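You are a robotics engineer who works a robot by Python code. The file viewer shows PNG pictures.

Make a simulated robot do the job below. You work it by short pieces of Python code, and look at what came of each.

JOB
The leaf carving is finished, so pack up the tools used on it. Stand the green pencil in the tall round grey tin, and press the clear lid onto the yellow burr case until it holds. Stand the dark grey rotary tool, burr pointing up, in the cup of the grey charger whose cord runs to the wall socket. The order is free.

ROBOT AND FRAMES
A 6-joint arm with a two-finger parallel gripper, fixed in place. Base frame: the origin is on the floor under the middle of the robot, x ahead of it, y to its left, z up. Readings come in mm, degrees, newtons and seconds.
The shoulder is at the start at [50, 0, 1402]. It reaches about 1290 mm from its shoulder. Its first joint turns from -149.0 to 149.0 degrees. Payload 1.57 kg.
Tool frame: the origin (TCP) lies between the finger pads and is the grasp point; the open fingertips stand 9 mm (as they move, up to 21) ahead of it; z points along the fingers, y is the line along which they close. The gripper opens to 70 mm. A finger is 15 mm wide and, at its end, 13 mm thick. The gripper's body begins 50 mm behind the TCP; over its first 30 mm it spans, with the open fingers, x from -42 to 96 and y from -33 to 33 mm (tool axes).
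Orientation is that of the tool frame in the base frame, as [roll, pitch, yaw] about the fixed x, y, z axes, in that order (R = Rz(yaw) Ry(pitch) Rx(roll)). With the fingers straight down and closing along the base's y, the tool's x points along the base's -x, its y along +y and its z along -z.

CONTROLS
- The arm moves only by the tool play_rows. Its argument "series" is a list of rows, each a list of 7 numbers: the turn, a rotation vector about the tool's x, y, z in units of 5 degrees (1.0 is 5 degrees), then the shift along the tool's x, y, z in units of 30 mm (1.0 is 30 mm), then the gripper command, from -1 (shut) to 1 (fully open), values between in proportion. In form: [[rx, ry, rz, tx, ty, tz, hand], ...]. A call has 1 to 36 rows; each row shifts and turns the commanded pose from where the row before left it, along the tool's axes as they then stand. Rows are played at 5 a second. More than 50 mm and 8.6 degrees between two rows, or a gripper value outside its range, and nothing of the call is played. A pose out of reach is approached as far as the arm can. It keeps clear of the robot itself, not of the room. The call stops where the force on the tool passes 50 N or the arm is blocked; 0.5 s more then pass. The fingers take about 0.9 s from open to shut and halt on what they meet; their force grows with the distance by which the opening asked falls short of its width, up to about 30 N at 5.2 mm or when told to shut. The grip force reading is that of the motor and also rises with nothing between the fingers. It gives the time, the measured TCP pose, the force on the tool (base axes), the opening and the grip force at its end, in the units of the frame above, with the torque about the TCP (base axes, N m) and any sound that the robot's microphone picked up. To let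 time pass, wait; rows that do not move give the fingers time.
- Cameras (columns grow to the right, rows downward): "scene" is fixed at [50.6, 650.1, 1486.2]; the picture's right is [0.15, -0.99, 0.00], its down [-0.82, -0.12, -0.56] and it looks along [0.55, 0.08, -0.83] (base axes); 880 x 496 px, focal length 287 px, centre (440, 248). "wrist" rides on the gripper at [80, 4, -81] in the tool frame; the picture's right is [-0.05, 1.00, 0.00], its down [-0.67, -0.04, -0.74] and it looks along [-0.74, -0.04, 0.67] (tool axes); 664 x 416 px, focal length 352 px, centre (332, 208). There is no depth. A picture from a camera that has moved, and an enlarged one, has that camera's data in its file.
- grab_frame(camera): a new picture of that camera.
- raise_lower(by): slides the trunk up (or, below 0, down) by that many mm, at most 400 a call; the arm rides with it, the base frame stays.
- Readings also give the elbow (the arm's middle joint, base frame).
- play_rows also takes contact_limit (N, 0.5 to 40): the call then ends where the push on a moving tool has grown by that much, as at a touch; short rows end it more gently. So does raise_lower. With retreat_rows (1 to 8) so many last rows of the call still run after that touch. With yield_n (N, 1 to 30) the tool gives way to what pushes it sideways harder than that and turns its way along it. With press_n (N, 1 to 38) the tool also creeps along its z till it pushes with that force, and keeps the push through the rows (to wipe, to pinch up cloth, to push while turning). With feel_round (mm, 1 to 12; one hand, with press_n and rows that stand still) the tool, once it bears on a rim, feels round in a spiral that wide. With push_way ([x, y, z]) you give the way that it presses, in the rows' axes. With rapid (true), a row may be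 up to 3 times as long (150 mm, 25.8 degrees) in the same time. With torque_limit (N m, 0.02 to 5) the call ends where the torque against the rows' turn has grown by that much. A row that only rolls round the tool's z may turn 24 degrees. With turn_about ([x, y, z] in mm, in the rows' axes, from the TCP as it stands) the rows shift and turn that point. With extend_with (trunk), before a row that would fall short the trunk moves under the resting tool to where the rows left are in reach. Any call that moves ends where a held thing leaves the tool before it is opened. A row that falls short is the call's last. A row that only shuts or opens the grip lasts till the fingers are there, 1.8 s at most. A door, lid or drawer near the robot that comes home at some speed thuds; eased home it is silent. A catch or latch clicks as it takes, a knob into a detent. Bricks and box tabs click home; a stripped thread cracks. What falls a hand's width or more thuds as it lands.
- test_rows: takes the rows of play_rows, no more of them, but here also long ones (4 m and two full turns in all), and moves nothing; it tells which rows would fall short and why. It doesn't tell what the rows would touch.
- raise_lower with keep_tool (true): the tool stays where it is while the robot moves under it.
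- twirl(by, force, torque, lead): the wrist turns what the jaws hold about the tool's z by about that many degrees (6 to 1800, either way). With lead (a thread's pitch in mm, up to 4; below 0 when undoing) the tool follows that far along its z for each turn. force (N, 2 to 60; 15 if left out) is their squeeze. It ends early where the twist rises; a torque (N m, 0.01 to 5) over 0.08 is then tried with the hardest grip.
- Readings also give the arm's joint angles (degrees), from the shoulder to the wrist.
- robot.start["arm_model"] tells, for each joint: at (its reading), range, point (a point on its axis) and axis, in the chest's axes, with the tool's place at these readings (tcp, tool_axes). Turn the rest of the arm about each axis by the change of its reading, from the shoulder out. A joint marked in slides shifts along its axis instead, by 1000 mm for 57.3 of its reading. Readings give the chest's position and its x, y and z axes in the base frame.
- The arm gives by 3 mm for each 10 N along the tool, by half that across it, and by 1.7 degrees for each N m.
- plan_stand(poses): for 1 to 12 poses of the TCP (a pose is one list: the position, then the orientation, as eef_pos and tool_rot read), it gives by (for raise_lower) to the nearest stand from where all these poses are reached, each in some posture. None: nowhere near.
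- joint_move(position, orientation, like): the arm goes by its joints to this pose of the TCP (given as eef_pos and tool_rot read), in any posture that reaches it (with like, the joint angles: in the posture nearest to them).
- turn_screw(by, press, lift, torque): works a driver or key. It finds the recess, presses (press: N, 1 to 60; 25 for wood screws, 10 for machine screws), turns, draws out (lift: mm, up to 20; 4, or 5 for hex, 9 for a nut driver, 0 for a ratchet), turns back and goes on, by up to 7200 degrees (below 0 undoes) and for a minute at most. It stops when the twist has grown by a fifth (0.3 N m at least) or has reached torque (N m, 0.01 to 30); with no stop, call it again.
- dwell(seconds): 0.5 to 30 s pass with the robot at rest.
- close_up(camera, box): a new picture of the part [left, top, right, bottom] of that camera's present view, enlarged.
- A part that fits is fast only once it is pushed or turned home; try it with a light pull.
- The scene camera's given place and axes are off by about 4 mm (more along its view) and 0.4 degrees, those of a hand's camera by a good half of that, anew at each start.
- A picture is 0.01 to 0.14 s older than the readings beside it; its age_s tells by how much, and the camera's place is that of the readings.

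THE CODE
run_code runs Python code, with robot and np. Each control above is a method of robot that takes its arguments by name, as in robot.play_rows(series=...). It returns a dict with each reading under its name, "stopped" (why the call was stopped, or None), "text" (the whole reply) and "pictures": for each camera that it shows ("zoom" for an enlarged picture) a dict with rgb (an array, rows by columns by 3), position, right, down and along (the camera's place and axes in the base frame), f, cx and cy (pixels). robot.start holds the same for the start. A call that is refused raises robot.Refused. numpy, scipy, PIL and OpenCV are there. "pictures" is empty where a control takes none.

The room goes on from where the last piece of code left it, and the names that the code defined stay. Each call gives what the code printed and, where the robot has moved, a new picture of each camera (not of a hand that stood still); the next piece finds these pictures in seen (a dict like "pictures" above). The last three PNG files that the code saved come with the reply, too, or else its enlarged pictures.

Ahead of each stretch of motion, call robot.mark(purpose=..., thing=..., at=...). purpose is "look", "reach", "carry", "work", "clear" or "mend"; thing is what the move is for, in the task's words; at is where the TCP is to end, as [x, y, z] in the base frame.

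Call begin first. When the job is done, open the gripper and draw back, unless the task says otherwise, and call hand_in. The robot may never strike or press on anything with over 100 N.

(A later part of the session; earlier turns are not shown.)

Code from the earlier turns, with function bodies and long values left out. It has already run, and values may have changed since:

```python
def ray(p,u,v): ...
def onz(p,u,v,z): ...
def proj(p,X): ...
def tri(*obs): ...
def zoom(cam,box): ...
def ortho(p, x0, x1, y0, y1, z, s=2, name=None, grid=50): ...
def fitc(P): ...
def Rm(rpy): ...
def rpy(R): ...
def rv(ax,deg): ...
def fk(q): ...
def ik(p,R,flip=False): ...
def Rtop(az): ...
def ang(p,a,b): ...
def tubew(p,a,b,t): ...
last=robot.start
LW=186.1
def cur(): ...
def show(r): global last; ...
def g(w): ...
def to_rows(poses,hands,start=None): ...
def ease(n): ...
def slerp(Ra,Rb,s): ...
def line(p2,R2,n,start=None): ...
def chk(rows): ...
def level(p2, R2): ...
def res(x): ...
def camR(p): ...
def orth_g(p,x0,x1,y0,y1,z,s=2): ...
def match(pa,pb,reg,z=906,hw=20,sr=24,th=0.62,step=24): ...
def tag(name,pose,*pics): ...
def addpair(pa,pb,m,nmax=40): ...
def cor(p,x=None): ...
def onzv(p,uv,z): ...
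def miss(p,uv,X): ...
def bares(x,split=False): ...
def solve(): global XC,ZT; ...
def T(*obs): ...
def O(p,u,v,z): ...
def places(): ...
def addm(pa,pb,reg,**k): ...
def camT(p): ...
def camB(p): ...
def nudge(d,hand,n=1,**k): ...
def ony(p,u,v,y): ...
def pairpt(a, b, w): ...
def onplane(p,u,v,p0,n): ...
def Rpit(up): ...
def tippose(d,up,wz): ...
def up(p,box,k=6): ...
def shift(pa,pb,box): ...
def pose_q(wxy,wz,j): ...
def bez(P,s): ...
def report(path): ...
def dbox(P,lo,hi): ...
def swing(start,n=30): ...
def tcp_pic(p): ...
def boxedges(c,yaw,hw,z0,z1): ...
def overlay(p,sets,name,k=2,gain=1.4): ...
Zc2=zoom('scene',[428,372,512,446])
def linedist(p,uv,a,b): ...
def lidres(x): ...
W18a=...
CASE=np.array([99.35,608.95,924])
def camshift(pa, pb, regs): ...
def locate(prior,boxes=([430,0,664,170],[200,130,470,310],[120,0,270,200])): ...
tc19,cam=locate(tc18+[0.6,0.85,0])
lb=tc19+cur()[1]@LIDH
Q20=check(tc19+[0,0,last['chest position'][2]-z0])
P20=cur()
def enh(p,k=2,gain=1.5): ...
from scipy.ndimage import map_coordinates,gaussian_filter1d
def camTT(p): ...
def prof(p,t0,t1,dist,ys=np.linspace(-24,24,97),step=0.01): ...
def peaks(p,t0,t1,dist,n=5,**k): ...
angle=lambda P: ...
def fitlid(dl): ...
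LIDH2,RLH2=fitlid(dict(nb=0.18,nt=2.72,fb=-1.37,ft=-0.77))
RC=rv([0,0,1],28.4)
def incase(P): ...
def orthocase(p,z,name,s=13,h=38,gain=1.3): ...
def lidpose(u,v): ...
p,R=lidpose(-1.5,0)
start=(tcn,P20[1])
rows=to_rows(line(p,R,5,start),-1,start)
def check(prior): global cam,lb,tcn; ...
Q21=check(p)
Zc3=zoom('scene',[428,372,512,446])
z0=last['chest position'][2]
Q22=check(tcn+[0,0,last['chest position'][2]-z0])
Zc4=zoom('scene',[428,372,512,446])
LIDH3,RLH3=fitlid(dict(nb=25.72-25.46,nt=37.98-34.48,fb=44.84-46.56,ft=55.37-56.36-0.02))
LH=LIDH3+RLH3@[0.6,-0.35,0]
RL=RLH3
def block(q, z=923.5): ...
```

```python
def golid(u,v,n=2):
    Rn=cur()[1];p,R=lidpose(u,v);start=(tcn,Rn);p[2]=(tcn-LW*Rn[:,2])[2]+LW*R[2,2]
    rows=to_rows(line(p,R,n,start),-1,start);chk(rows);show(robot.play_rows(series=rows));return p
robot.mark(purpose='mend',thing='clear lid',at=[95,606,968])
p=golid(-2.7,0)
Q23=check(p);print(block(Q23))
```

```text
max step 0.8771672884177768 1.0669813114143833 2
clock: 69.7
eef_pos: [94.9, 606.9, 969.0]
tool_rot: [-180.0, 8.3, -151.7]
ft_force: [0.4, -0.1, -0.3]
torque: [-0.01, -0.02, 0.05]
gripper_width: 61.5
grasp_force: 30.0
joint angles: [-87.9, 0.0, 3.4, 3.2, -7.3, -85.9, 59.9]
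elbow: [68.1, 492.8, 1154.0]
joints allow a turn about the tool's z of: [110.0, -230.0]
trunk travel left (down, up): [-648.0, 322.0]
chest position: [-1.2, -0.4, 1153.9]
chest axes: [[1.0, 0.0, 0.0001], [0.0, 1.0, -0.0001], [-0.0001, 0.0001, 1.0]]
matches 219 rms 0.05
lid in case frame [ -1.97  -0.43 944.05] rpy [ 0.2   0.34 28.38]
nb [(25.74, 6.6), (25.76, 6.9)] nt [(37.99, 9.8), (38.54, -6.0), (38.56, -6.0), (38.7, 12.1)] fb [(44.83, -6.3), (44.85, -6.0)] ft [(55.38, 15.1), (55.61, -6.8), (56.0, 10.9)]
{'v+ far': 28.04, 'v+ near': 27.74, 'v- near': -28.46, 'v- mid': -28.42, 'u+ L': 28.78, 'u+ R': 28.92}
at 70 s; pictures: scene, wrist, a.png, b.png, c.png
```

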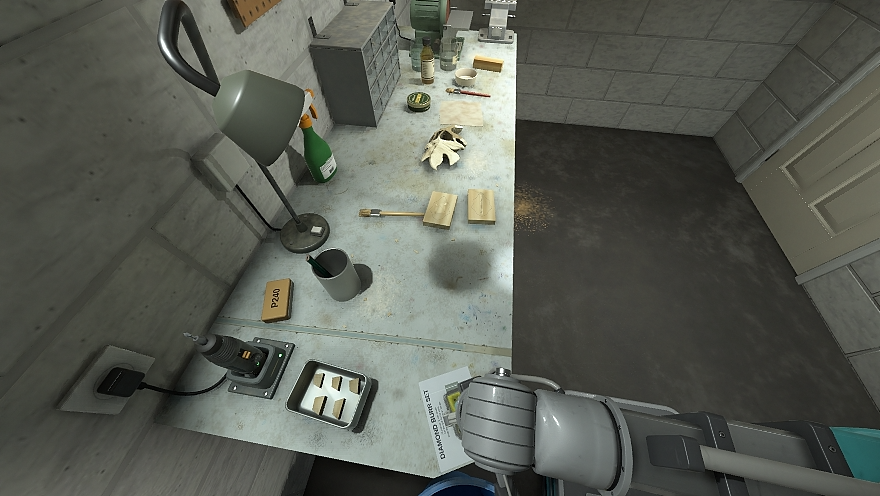

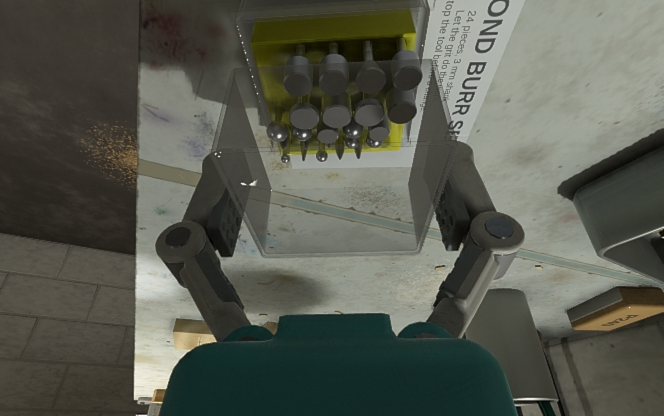

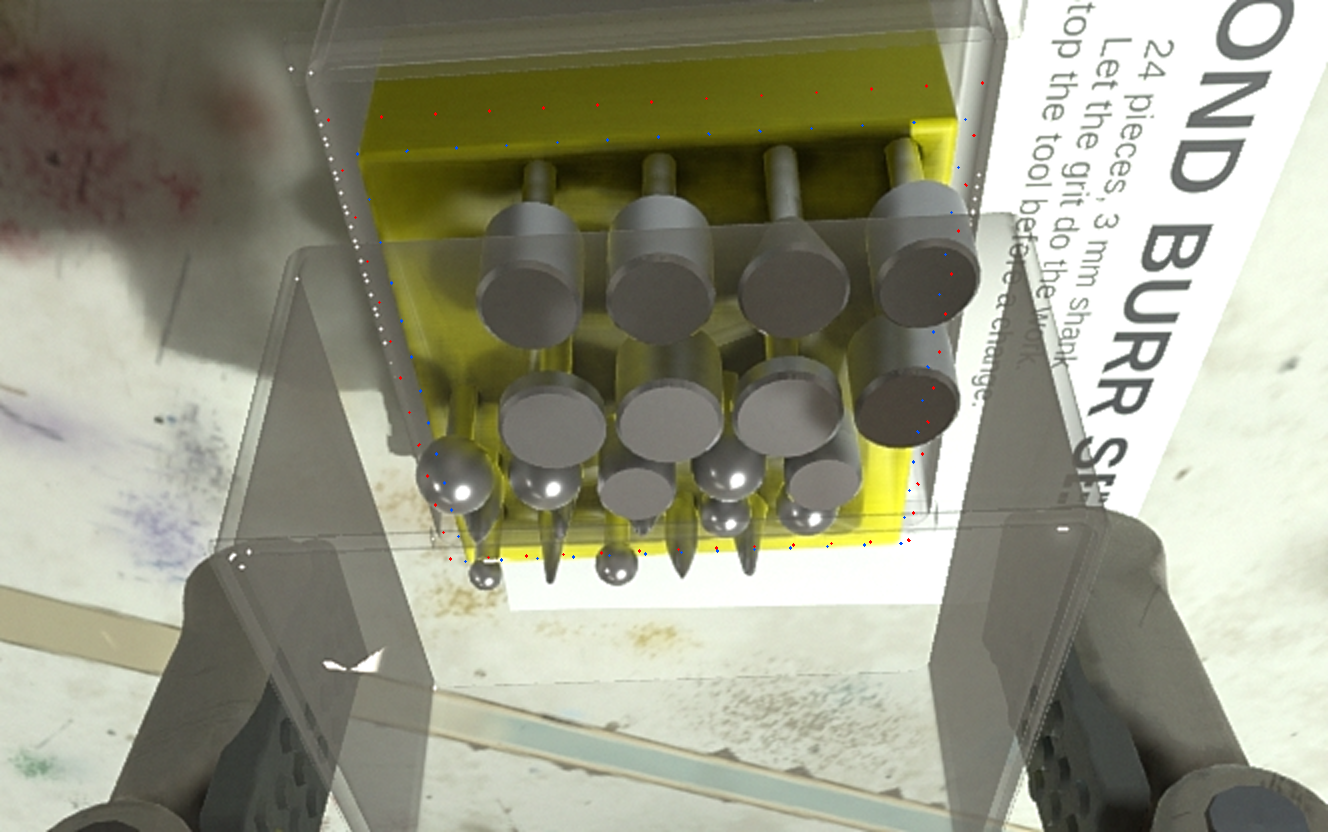

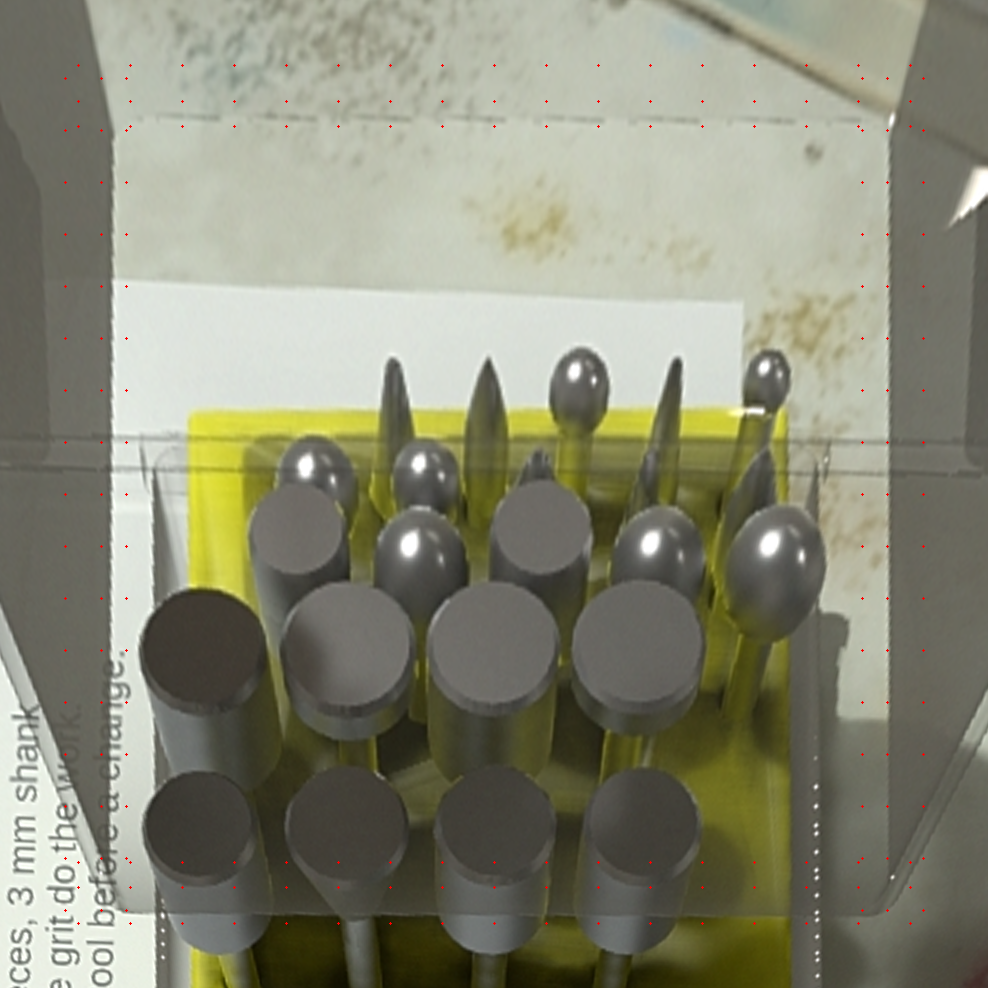

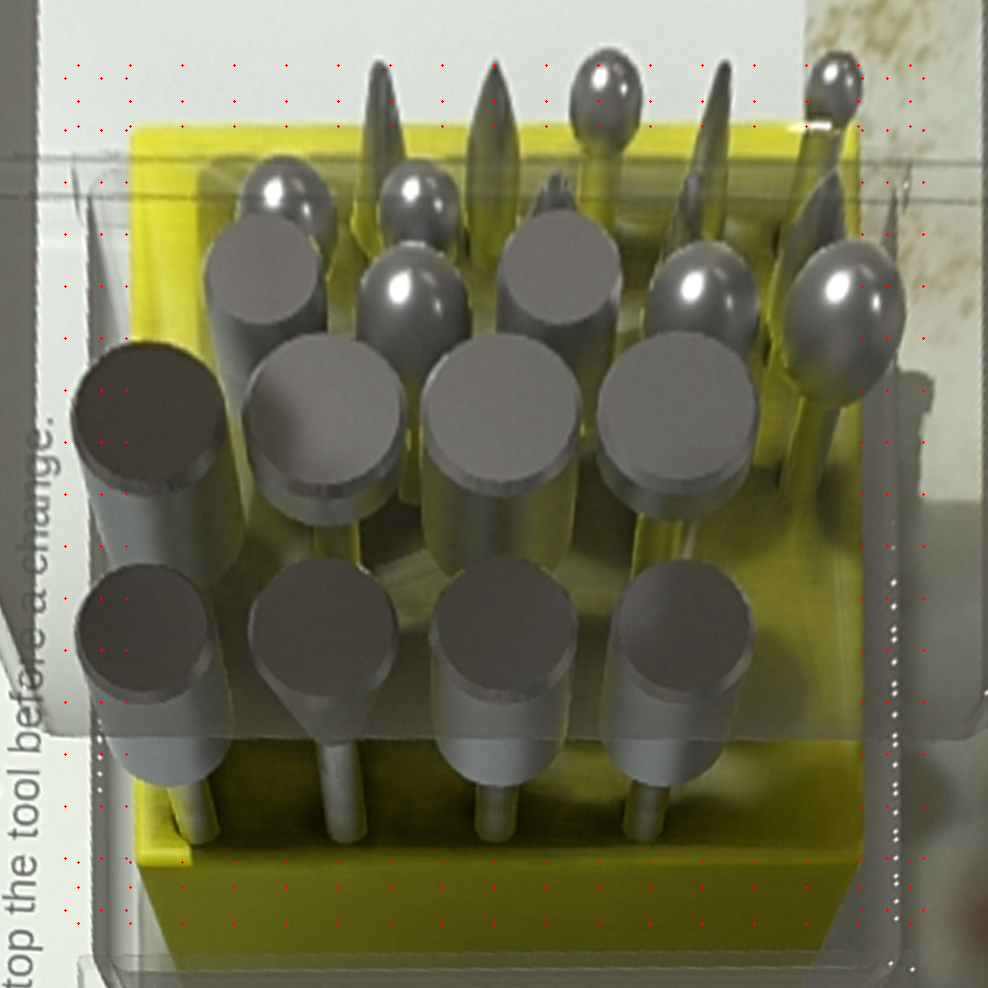

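```python
robot.mark(purpose='work',thing='clear lid onto the yellow burr case',at=[96,607,938])
z0=last['trunk travel left (down, up)'][0]
show(robot.raise_lower(by=-17.5,contact_limit=3.5))
Q24=check(tcn+[0,0,z0-last['trunk travel left (down, up)'][0]]);print(block(Q24))
```

```text
clock: 71.2
eef_pos: [95.6, 607.1, 952.5]
tool_rot: [-179.9, 8.3, -151.7]
ft_force: [-0.4, 0.7, -0.7]
torque: [0.01, 0.01, 0.02]
gripper_width: 61.5
grasp_force: 29.7
joint angles: [-87.9, 0.0, 3.4, 3.2, -7.3, -85.9, 59.9]
elbow: [69.3, 494.9, 1136.0]
trunk travel left (down, up): [-631.0, 339.0]
chest position: [0.0, 0.7, 1136.6]
chest axes: [[1.0, 0.0, 0.0001], [0.0, 1.0, -0.0002], [-0.0001, 0.0002, 1.0]]
matches 171 rms 0.07
lid in case frame [ -2.51  -0.19 926.94] rpy [ 0.1   0.34 28.37]
nb [(25.73, 8.7), (26.11, -1.4)] nt [(37.85, 5.8), (37.93, 7.8), (37.95, 7.8), (38.37, 4.2)] fb [(44.09, 32.2), (44.11, 32.3)] ft [(55.37, 14.6), (55.99, 10.9), (56.07, 8.9)]
{'v+ far': 28.04, 'v+ near': 27.74, 'v- near': -28.52, 'v- mid': -28.34, 'u+ L': 28.98, 'u+ R': 29.2}
at 71 s; pictures: scene, wrist, a.png, b.png, c.png
```

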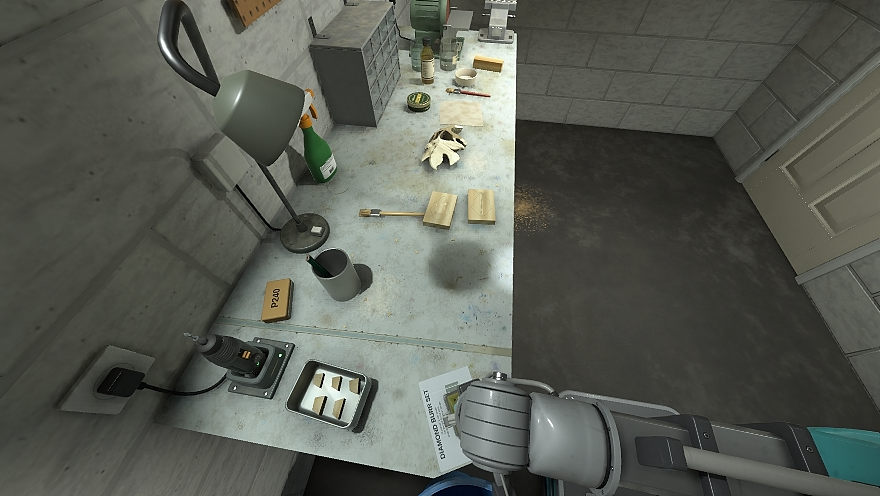

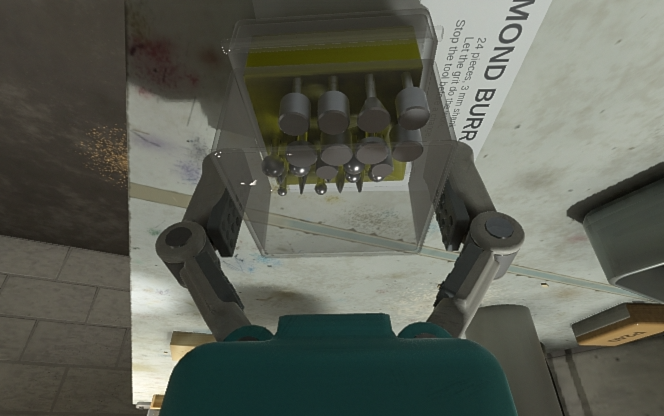

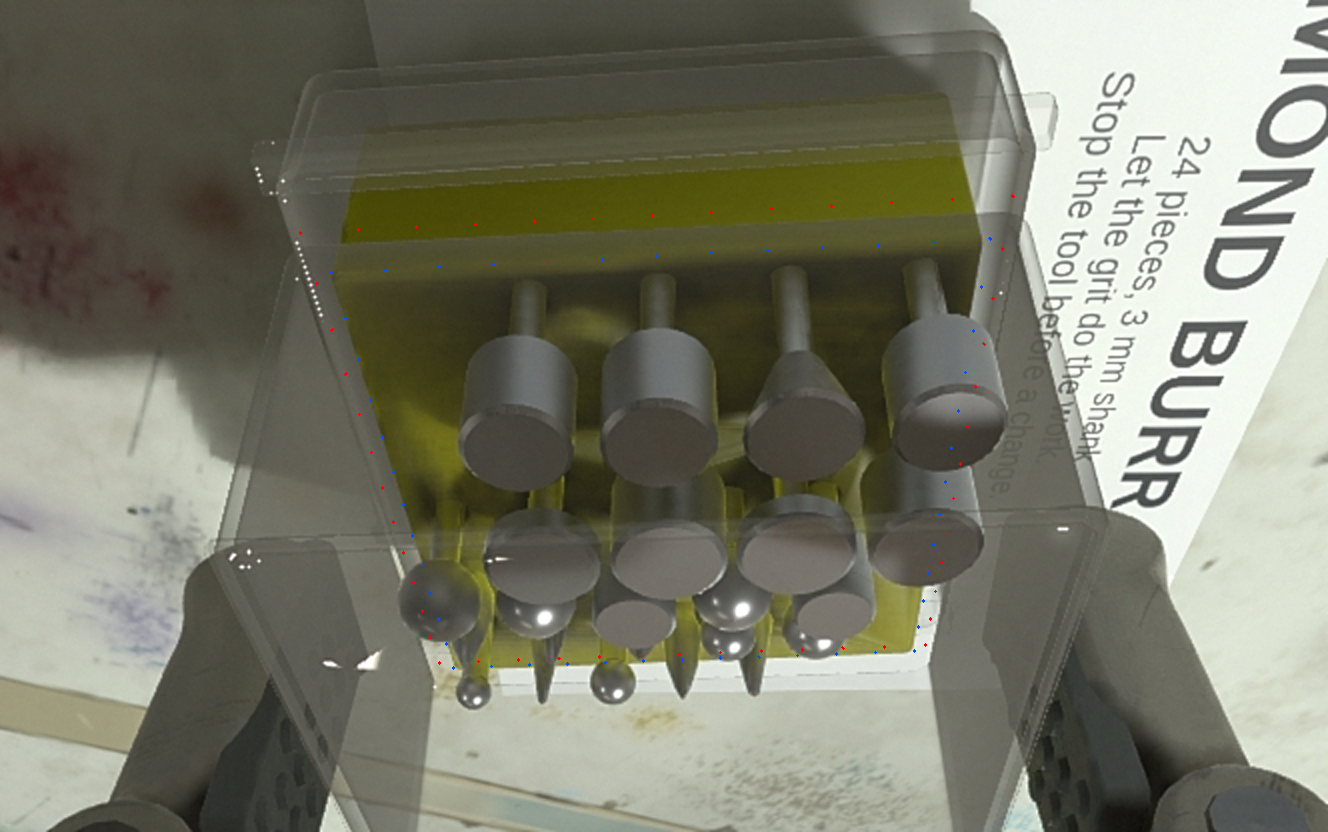

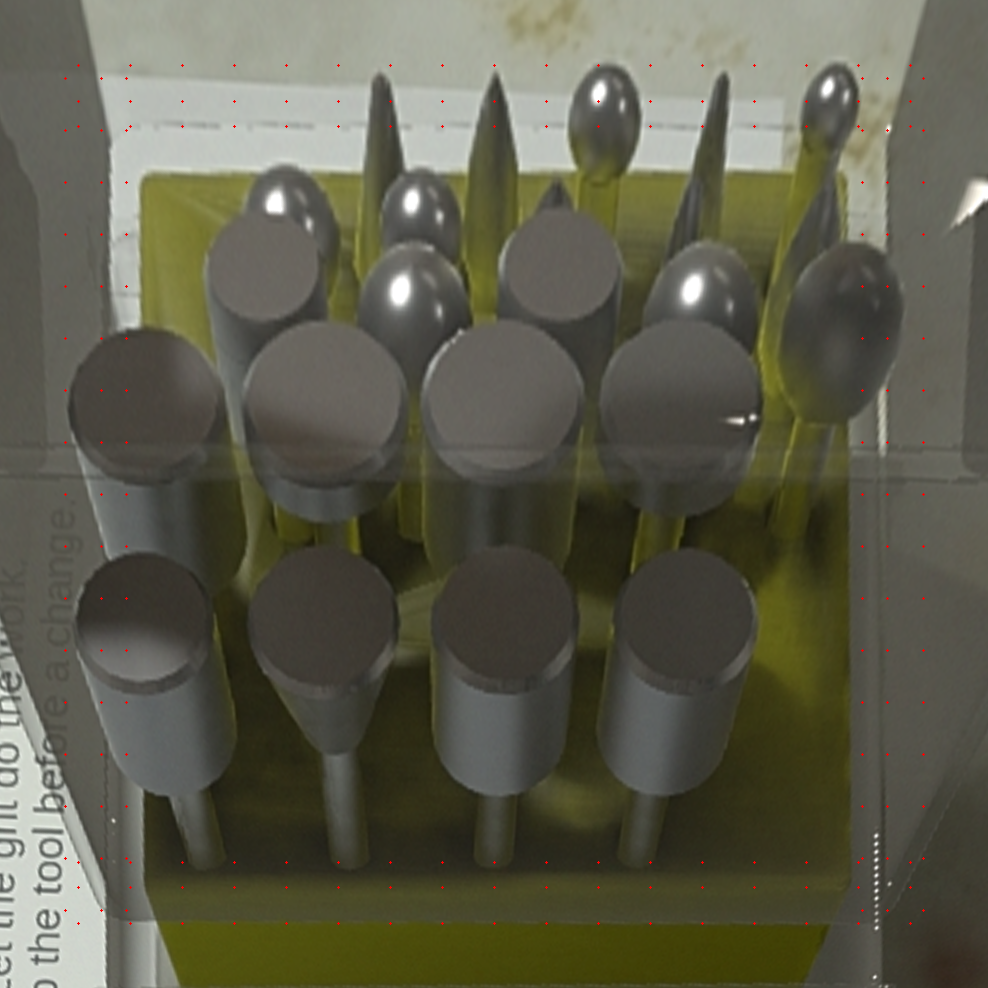

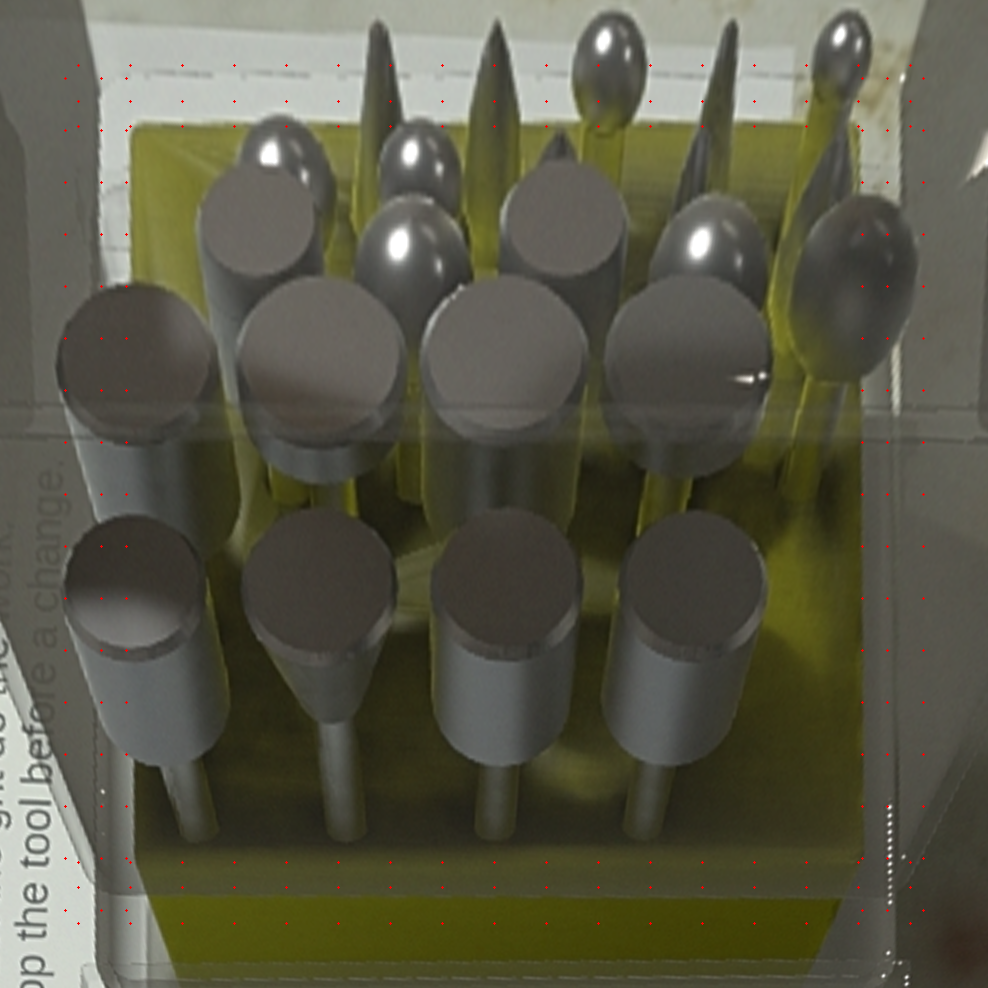

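```python
d=RC@[2.6,0,0]
nudge(d,-1,2)
Q25=check(tcn+d);print(block(Q25))
```

```text
clock: 71.9
eef_pos: [97.7, 606.8, 952.6]
tool_rot: [-179.9, 8.3, -151.7]
ft_force: [0.4, 0.0, 0.0]
torque: [-0.03, 0.0, 0.01]
gripper_width: 61.5
grasp_force: 29.2
joint angles: [-87.7, 0.0, 3.4, 3.2, -7.2, -85.9, 59.7]
elbow: [67.5, 493.6, 1137.4]
joints allow a turn about the tool's z of: [110.0, -230.0]
trunk travel left (down, up): [-631.0, 339.0]
chest position: [0.1, 0.6, 1136.8]
chest axes: [[1.0, 0.0, 0.0], [0.0, 1.0, -0.0001], [0.0, 0.0001, 1.0]]
matches 178 rms 0.07
lid in case frame [ -0.86  -0.54 926.6 ] rpy [ 0.1   0.34 28.37]
nb [(25.74, 7.5), (26.2, -2.5)] nt [(37.91, 6.9), (37.94, 7.1), (37.96, 7.1), (38.4, 3.3)] fb [(44.88, -3.2), (45.38, -2.0)] ft [(55.38, 13.9), (55.99, 11.0), (56.02, 11.3)]
{'v+ far': 28.02, 'v+ near': 27.74, 'v- near': -28.52, 'v- mid': -28.34, 'u+ L': 28.94, 'u+ R': 28.94}
at 72 s; pictures: scene, wrist, a.png, b.png, c.png
```

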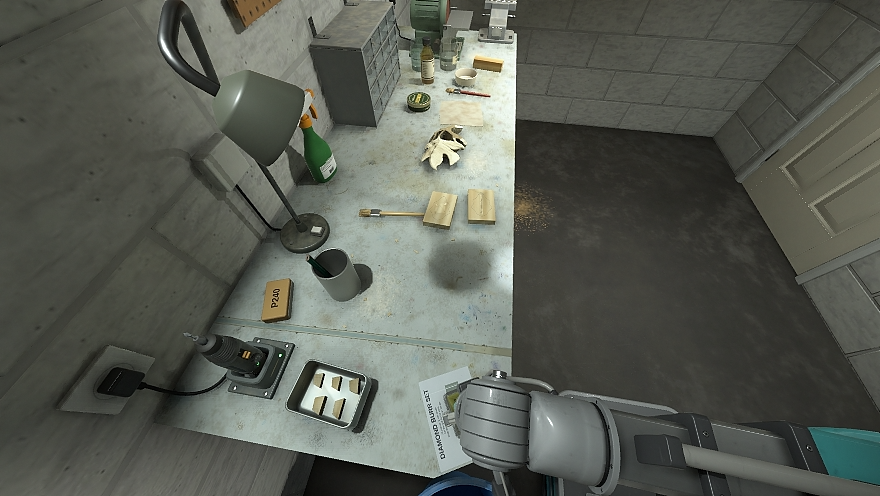

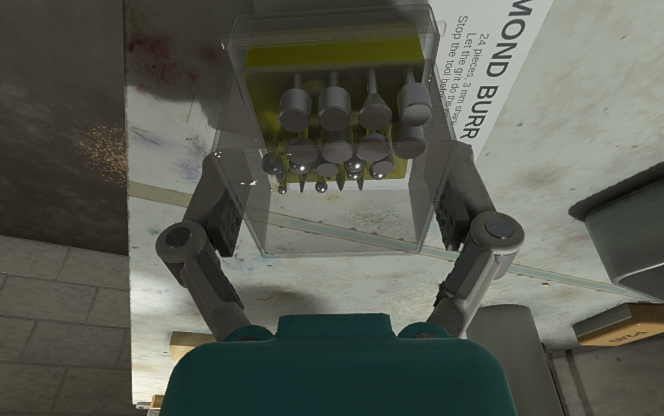

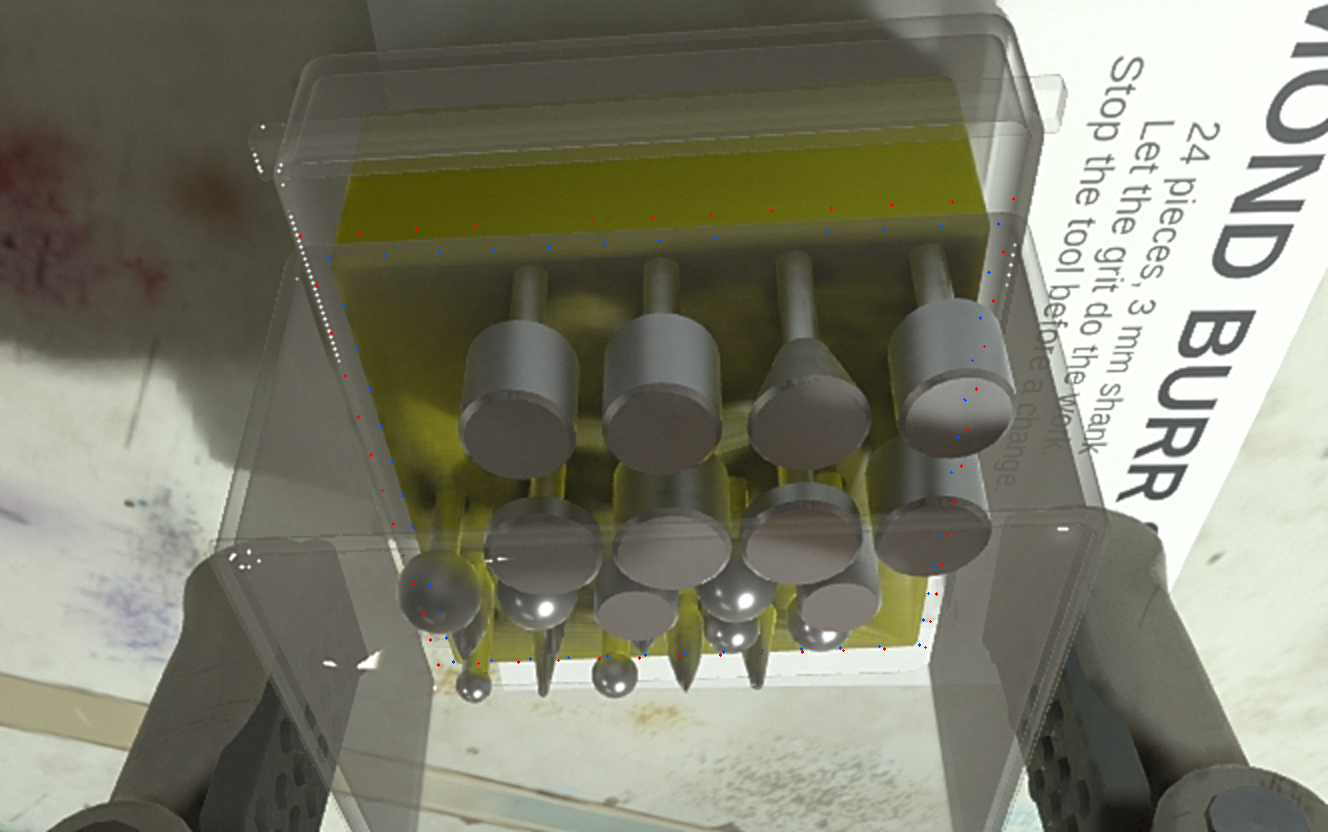

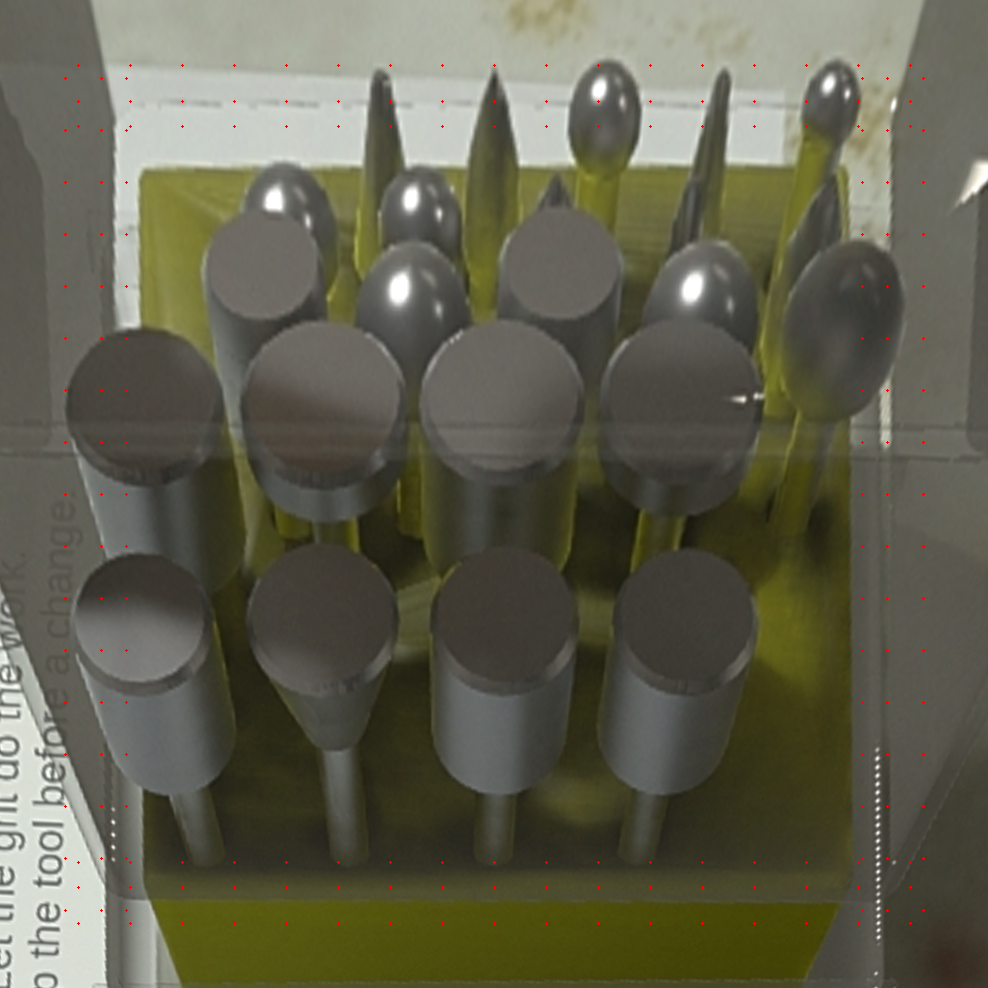

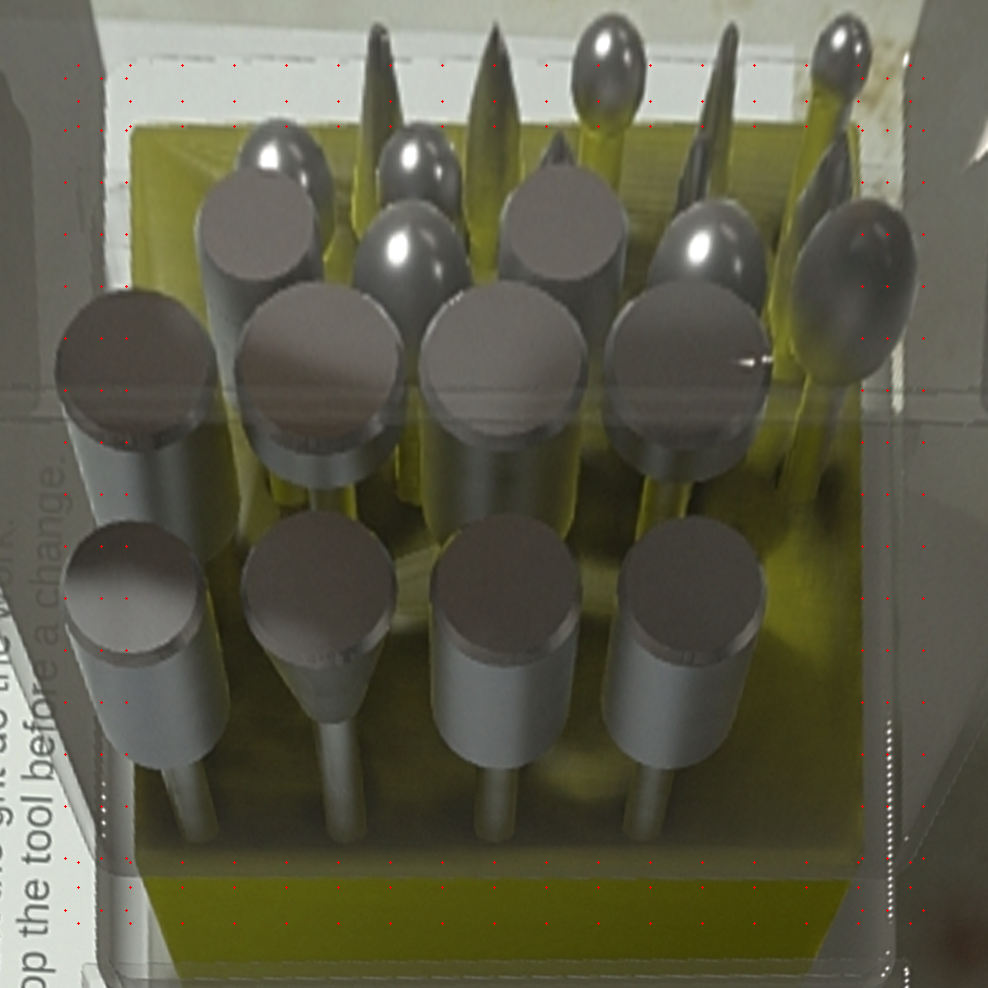

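```python
d=RC@[1.35,0.3,0]
nudge(d,-1,1)
Q26=check(tcn+d);print(block(Q26))
```

```text
clock: 72.4
eef_pos: [99.2, 608.2, 951.6]
tool_rot: [-179.9, 8.3, -151.7]
ft_force: [-0.1, 0.7, -0.4]
torque: [-0.03, 0.0, -0.01]
gripper_width: 61.5
grasp_force: 29.2
joint angles: [-87.6, 0.0, 3.5, 3.2, -7.2, -85.9, 59.5]
elbow: [69.6, 495.1, 1132.5]
joints allow a turn about the tool's z of: [110.0, -230.0]
trunk travel left (down, up): [-631.0, 339.0]
chest position: [0.1, 0.6, 1136.8]
chest axes: [[1.0, 0.0, 0.0], [0.0, 1.0, -0.0001], [0.0, 0.0001, 1.0]]
matches 165 rms 0.13
lid in case frame [  1.65  -0.1  926.55] rpy [ 0.1   0.34 28.37]
nb [(25.68, 5.6), (26.2, -4.9)] nt [(37.83, 2.6), (37.93, 6.8), (38.39, 3.4), (38.41, 3.3)] fb [(44.85, -5.1), (45.13, -1.0)] ft [(55.36, 13.8), (55.38, 14.6), (56.01, 11.2)]
{'v+ far': 27.98, 'v+ near': 28.22, 'v- near': -28.04, 'v- mid': -28.08, 'u+ L': 30.9, 'u+ R': 30.52}
at 73 s; pictures: scene, wrist, a.png, b.png, c.png
```

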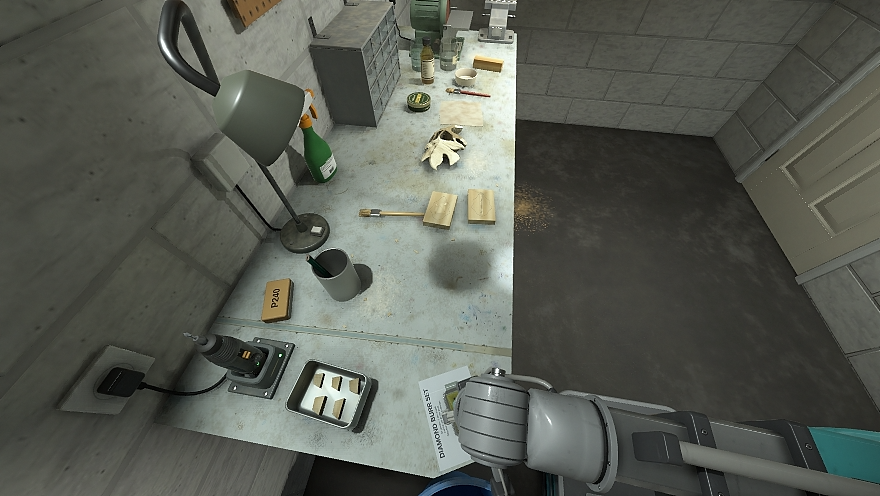

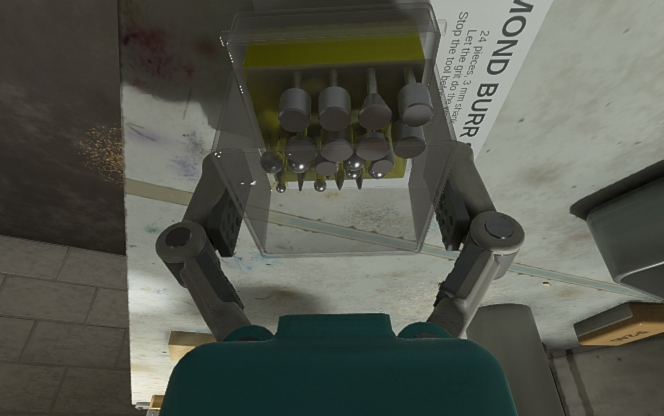

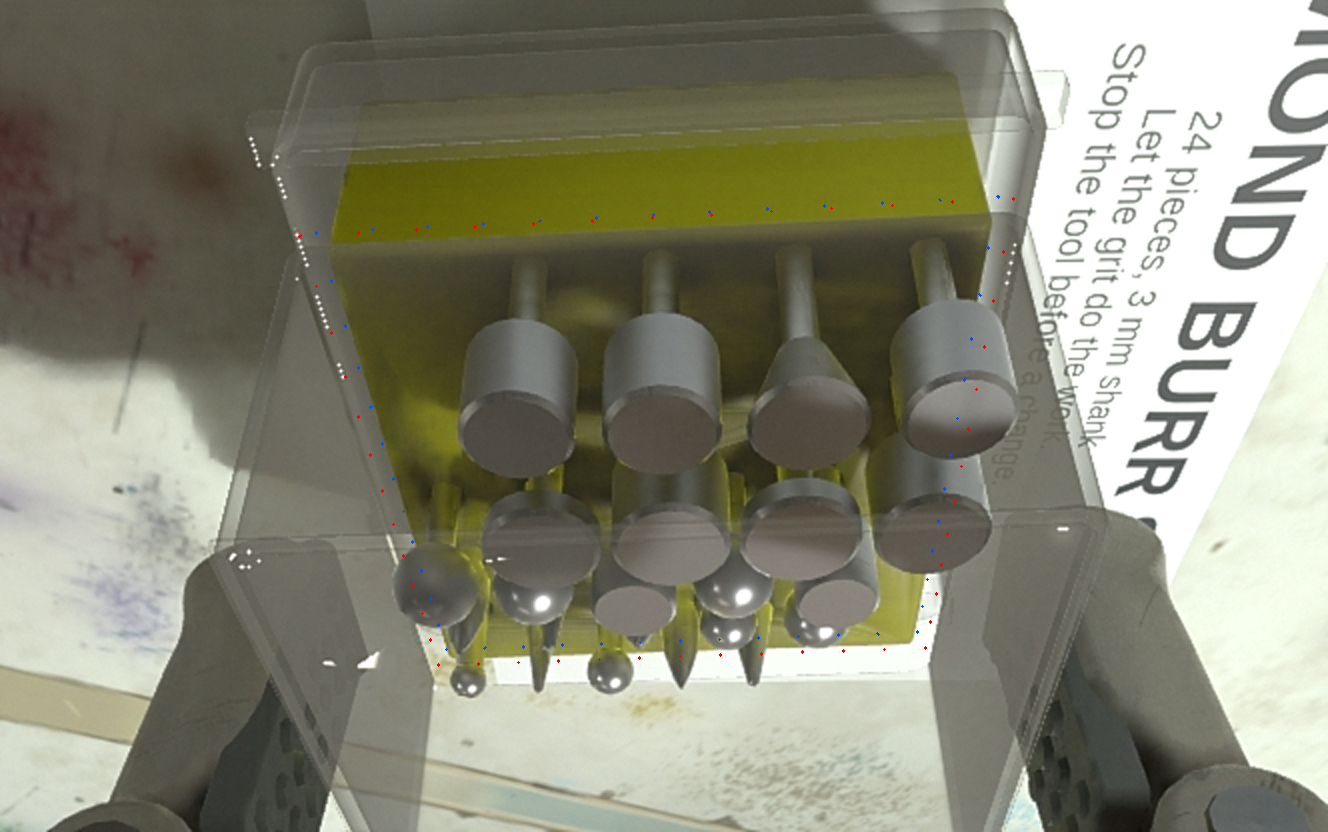

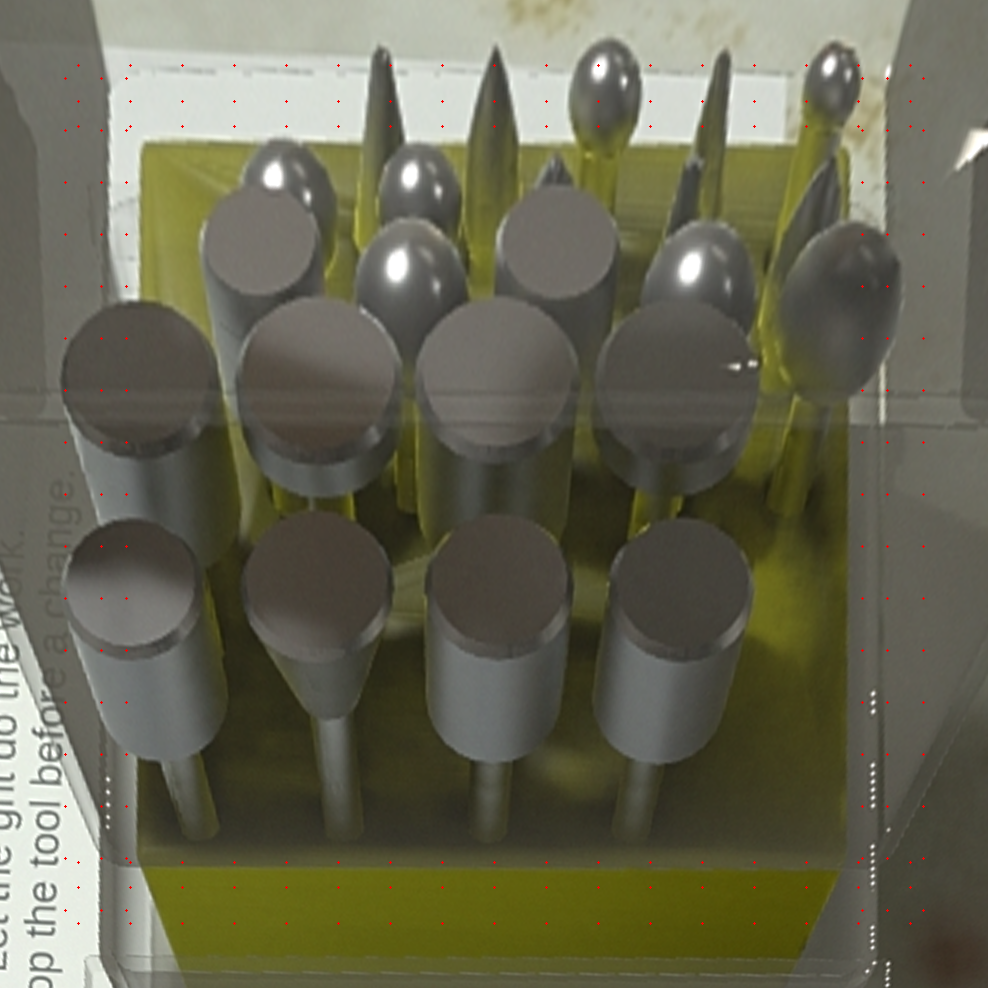

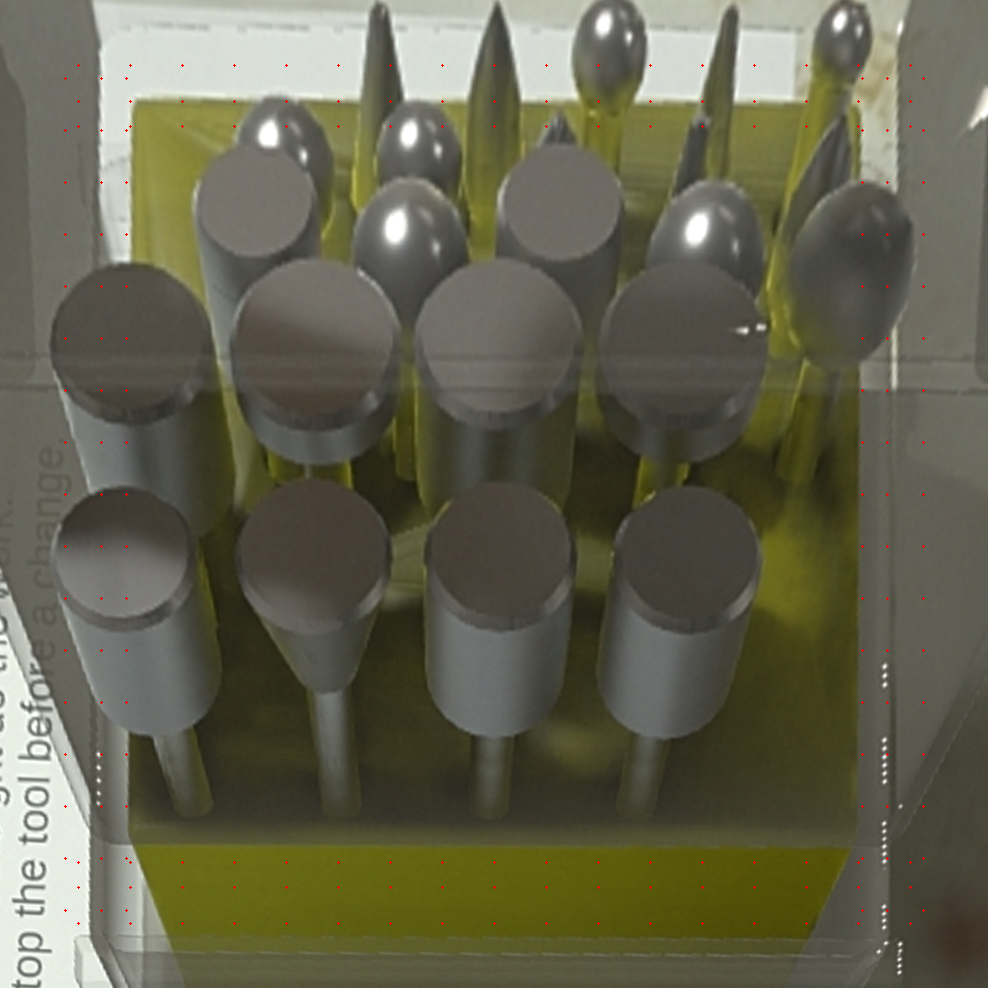

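```python
z0=last['trunk travel left (down, up)'][0]
show(robot.raise_lower(by=-18,contact_limit=6))
Q27=check(tcn+[0,0,z0-last['trunk travel left (down, up)'][0]]);print(block(Q27))
```

```text
clock: 74.0
eef_pos: [98.6, 608.2, 943.5]
tool_rot: [-179.9, 8.3, -151.7]
ft_force: [-0.3, 0.3, 0.5]
torque: [0.03, -0.02, 0.01]
gripper_width: 61.5
grasp_force: 29.6
joint angles: [-87.6, 0.0, 3.4, 3.2, -7.2, -85.9, 59.6]
elbow: [71.2, 493.2, 1126.9]
trunk travel left (down, up): [-622.0, 348.0]
chest position: [0.4, 0.3, 1127.8]
chest axes: [[1.0, 0.0, 0.0002], [0.0, 1.0, 0.0001], [-0.0002, -0.0001, 1.0]]
heard: snap
stopped: the force on the tool changed by as much as was asked; the commanded pose is now the measured one
matches 151 rms 0.08
lid in case frame [  1.32  -0.29 917.45] rpy [ 0.1   0.34 28.37]
nb [(25.13, -9.3), (25.7, -7.6)] nt [(38.06, 6.1), (38.08, 6.2), (38.11, 6.4), (38.82, -5.1)] fb [(46.81, 19.8), (46.84, 20.8)] ft [(55.51, 13.0), (55.53, 13.3), (56.16, 11.0)]
{'v+ far': 28.14, 'v+ near': 28.22, 'v- near': -28.98, 'v- mid': -29.0, 'u+ L': 26.32, 'u+ R': 31.48}
at 74 s; pictures: scene, wrist, a.png, b.png, c.png
```

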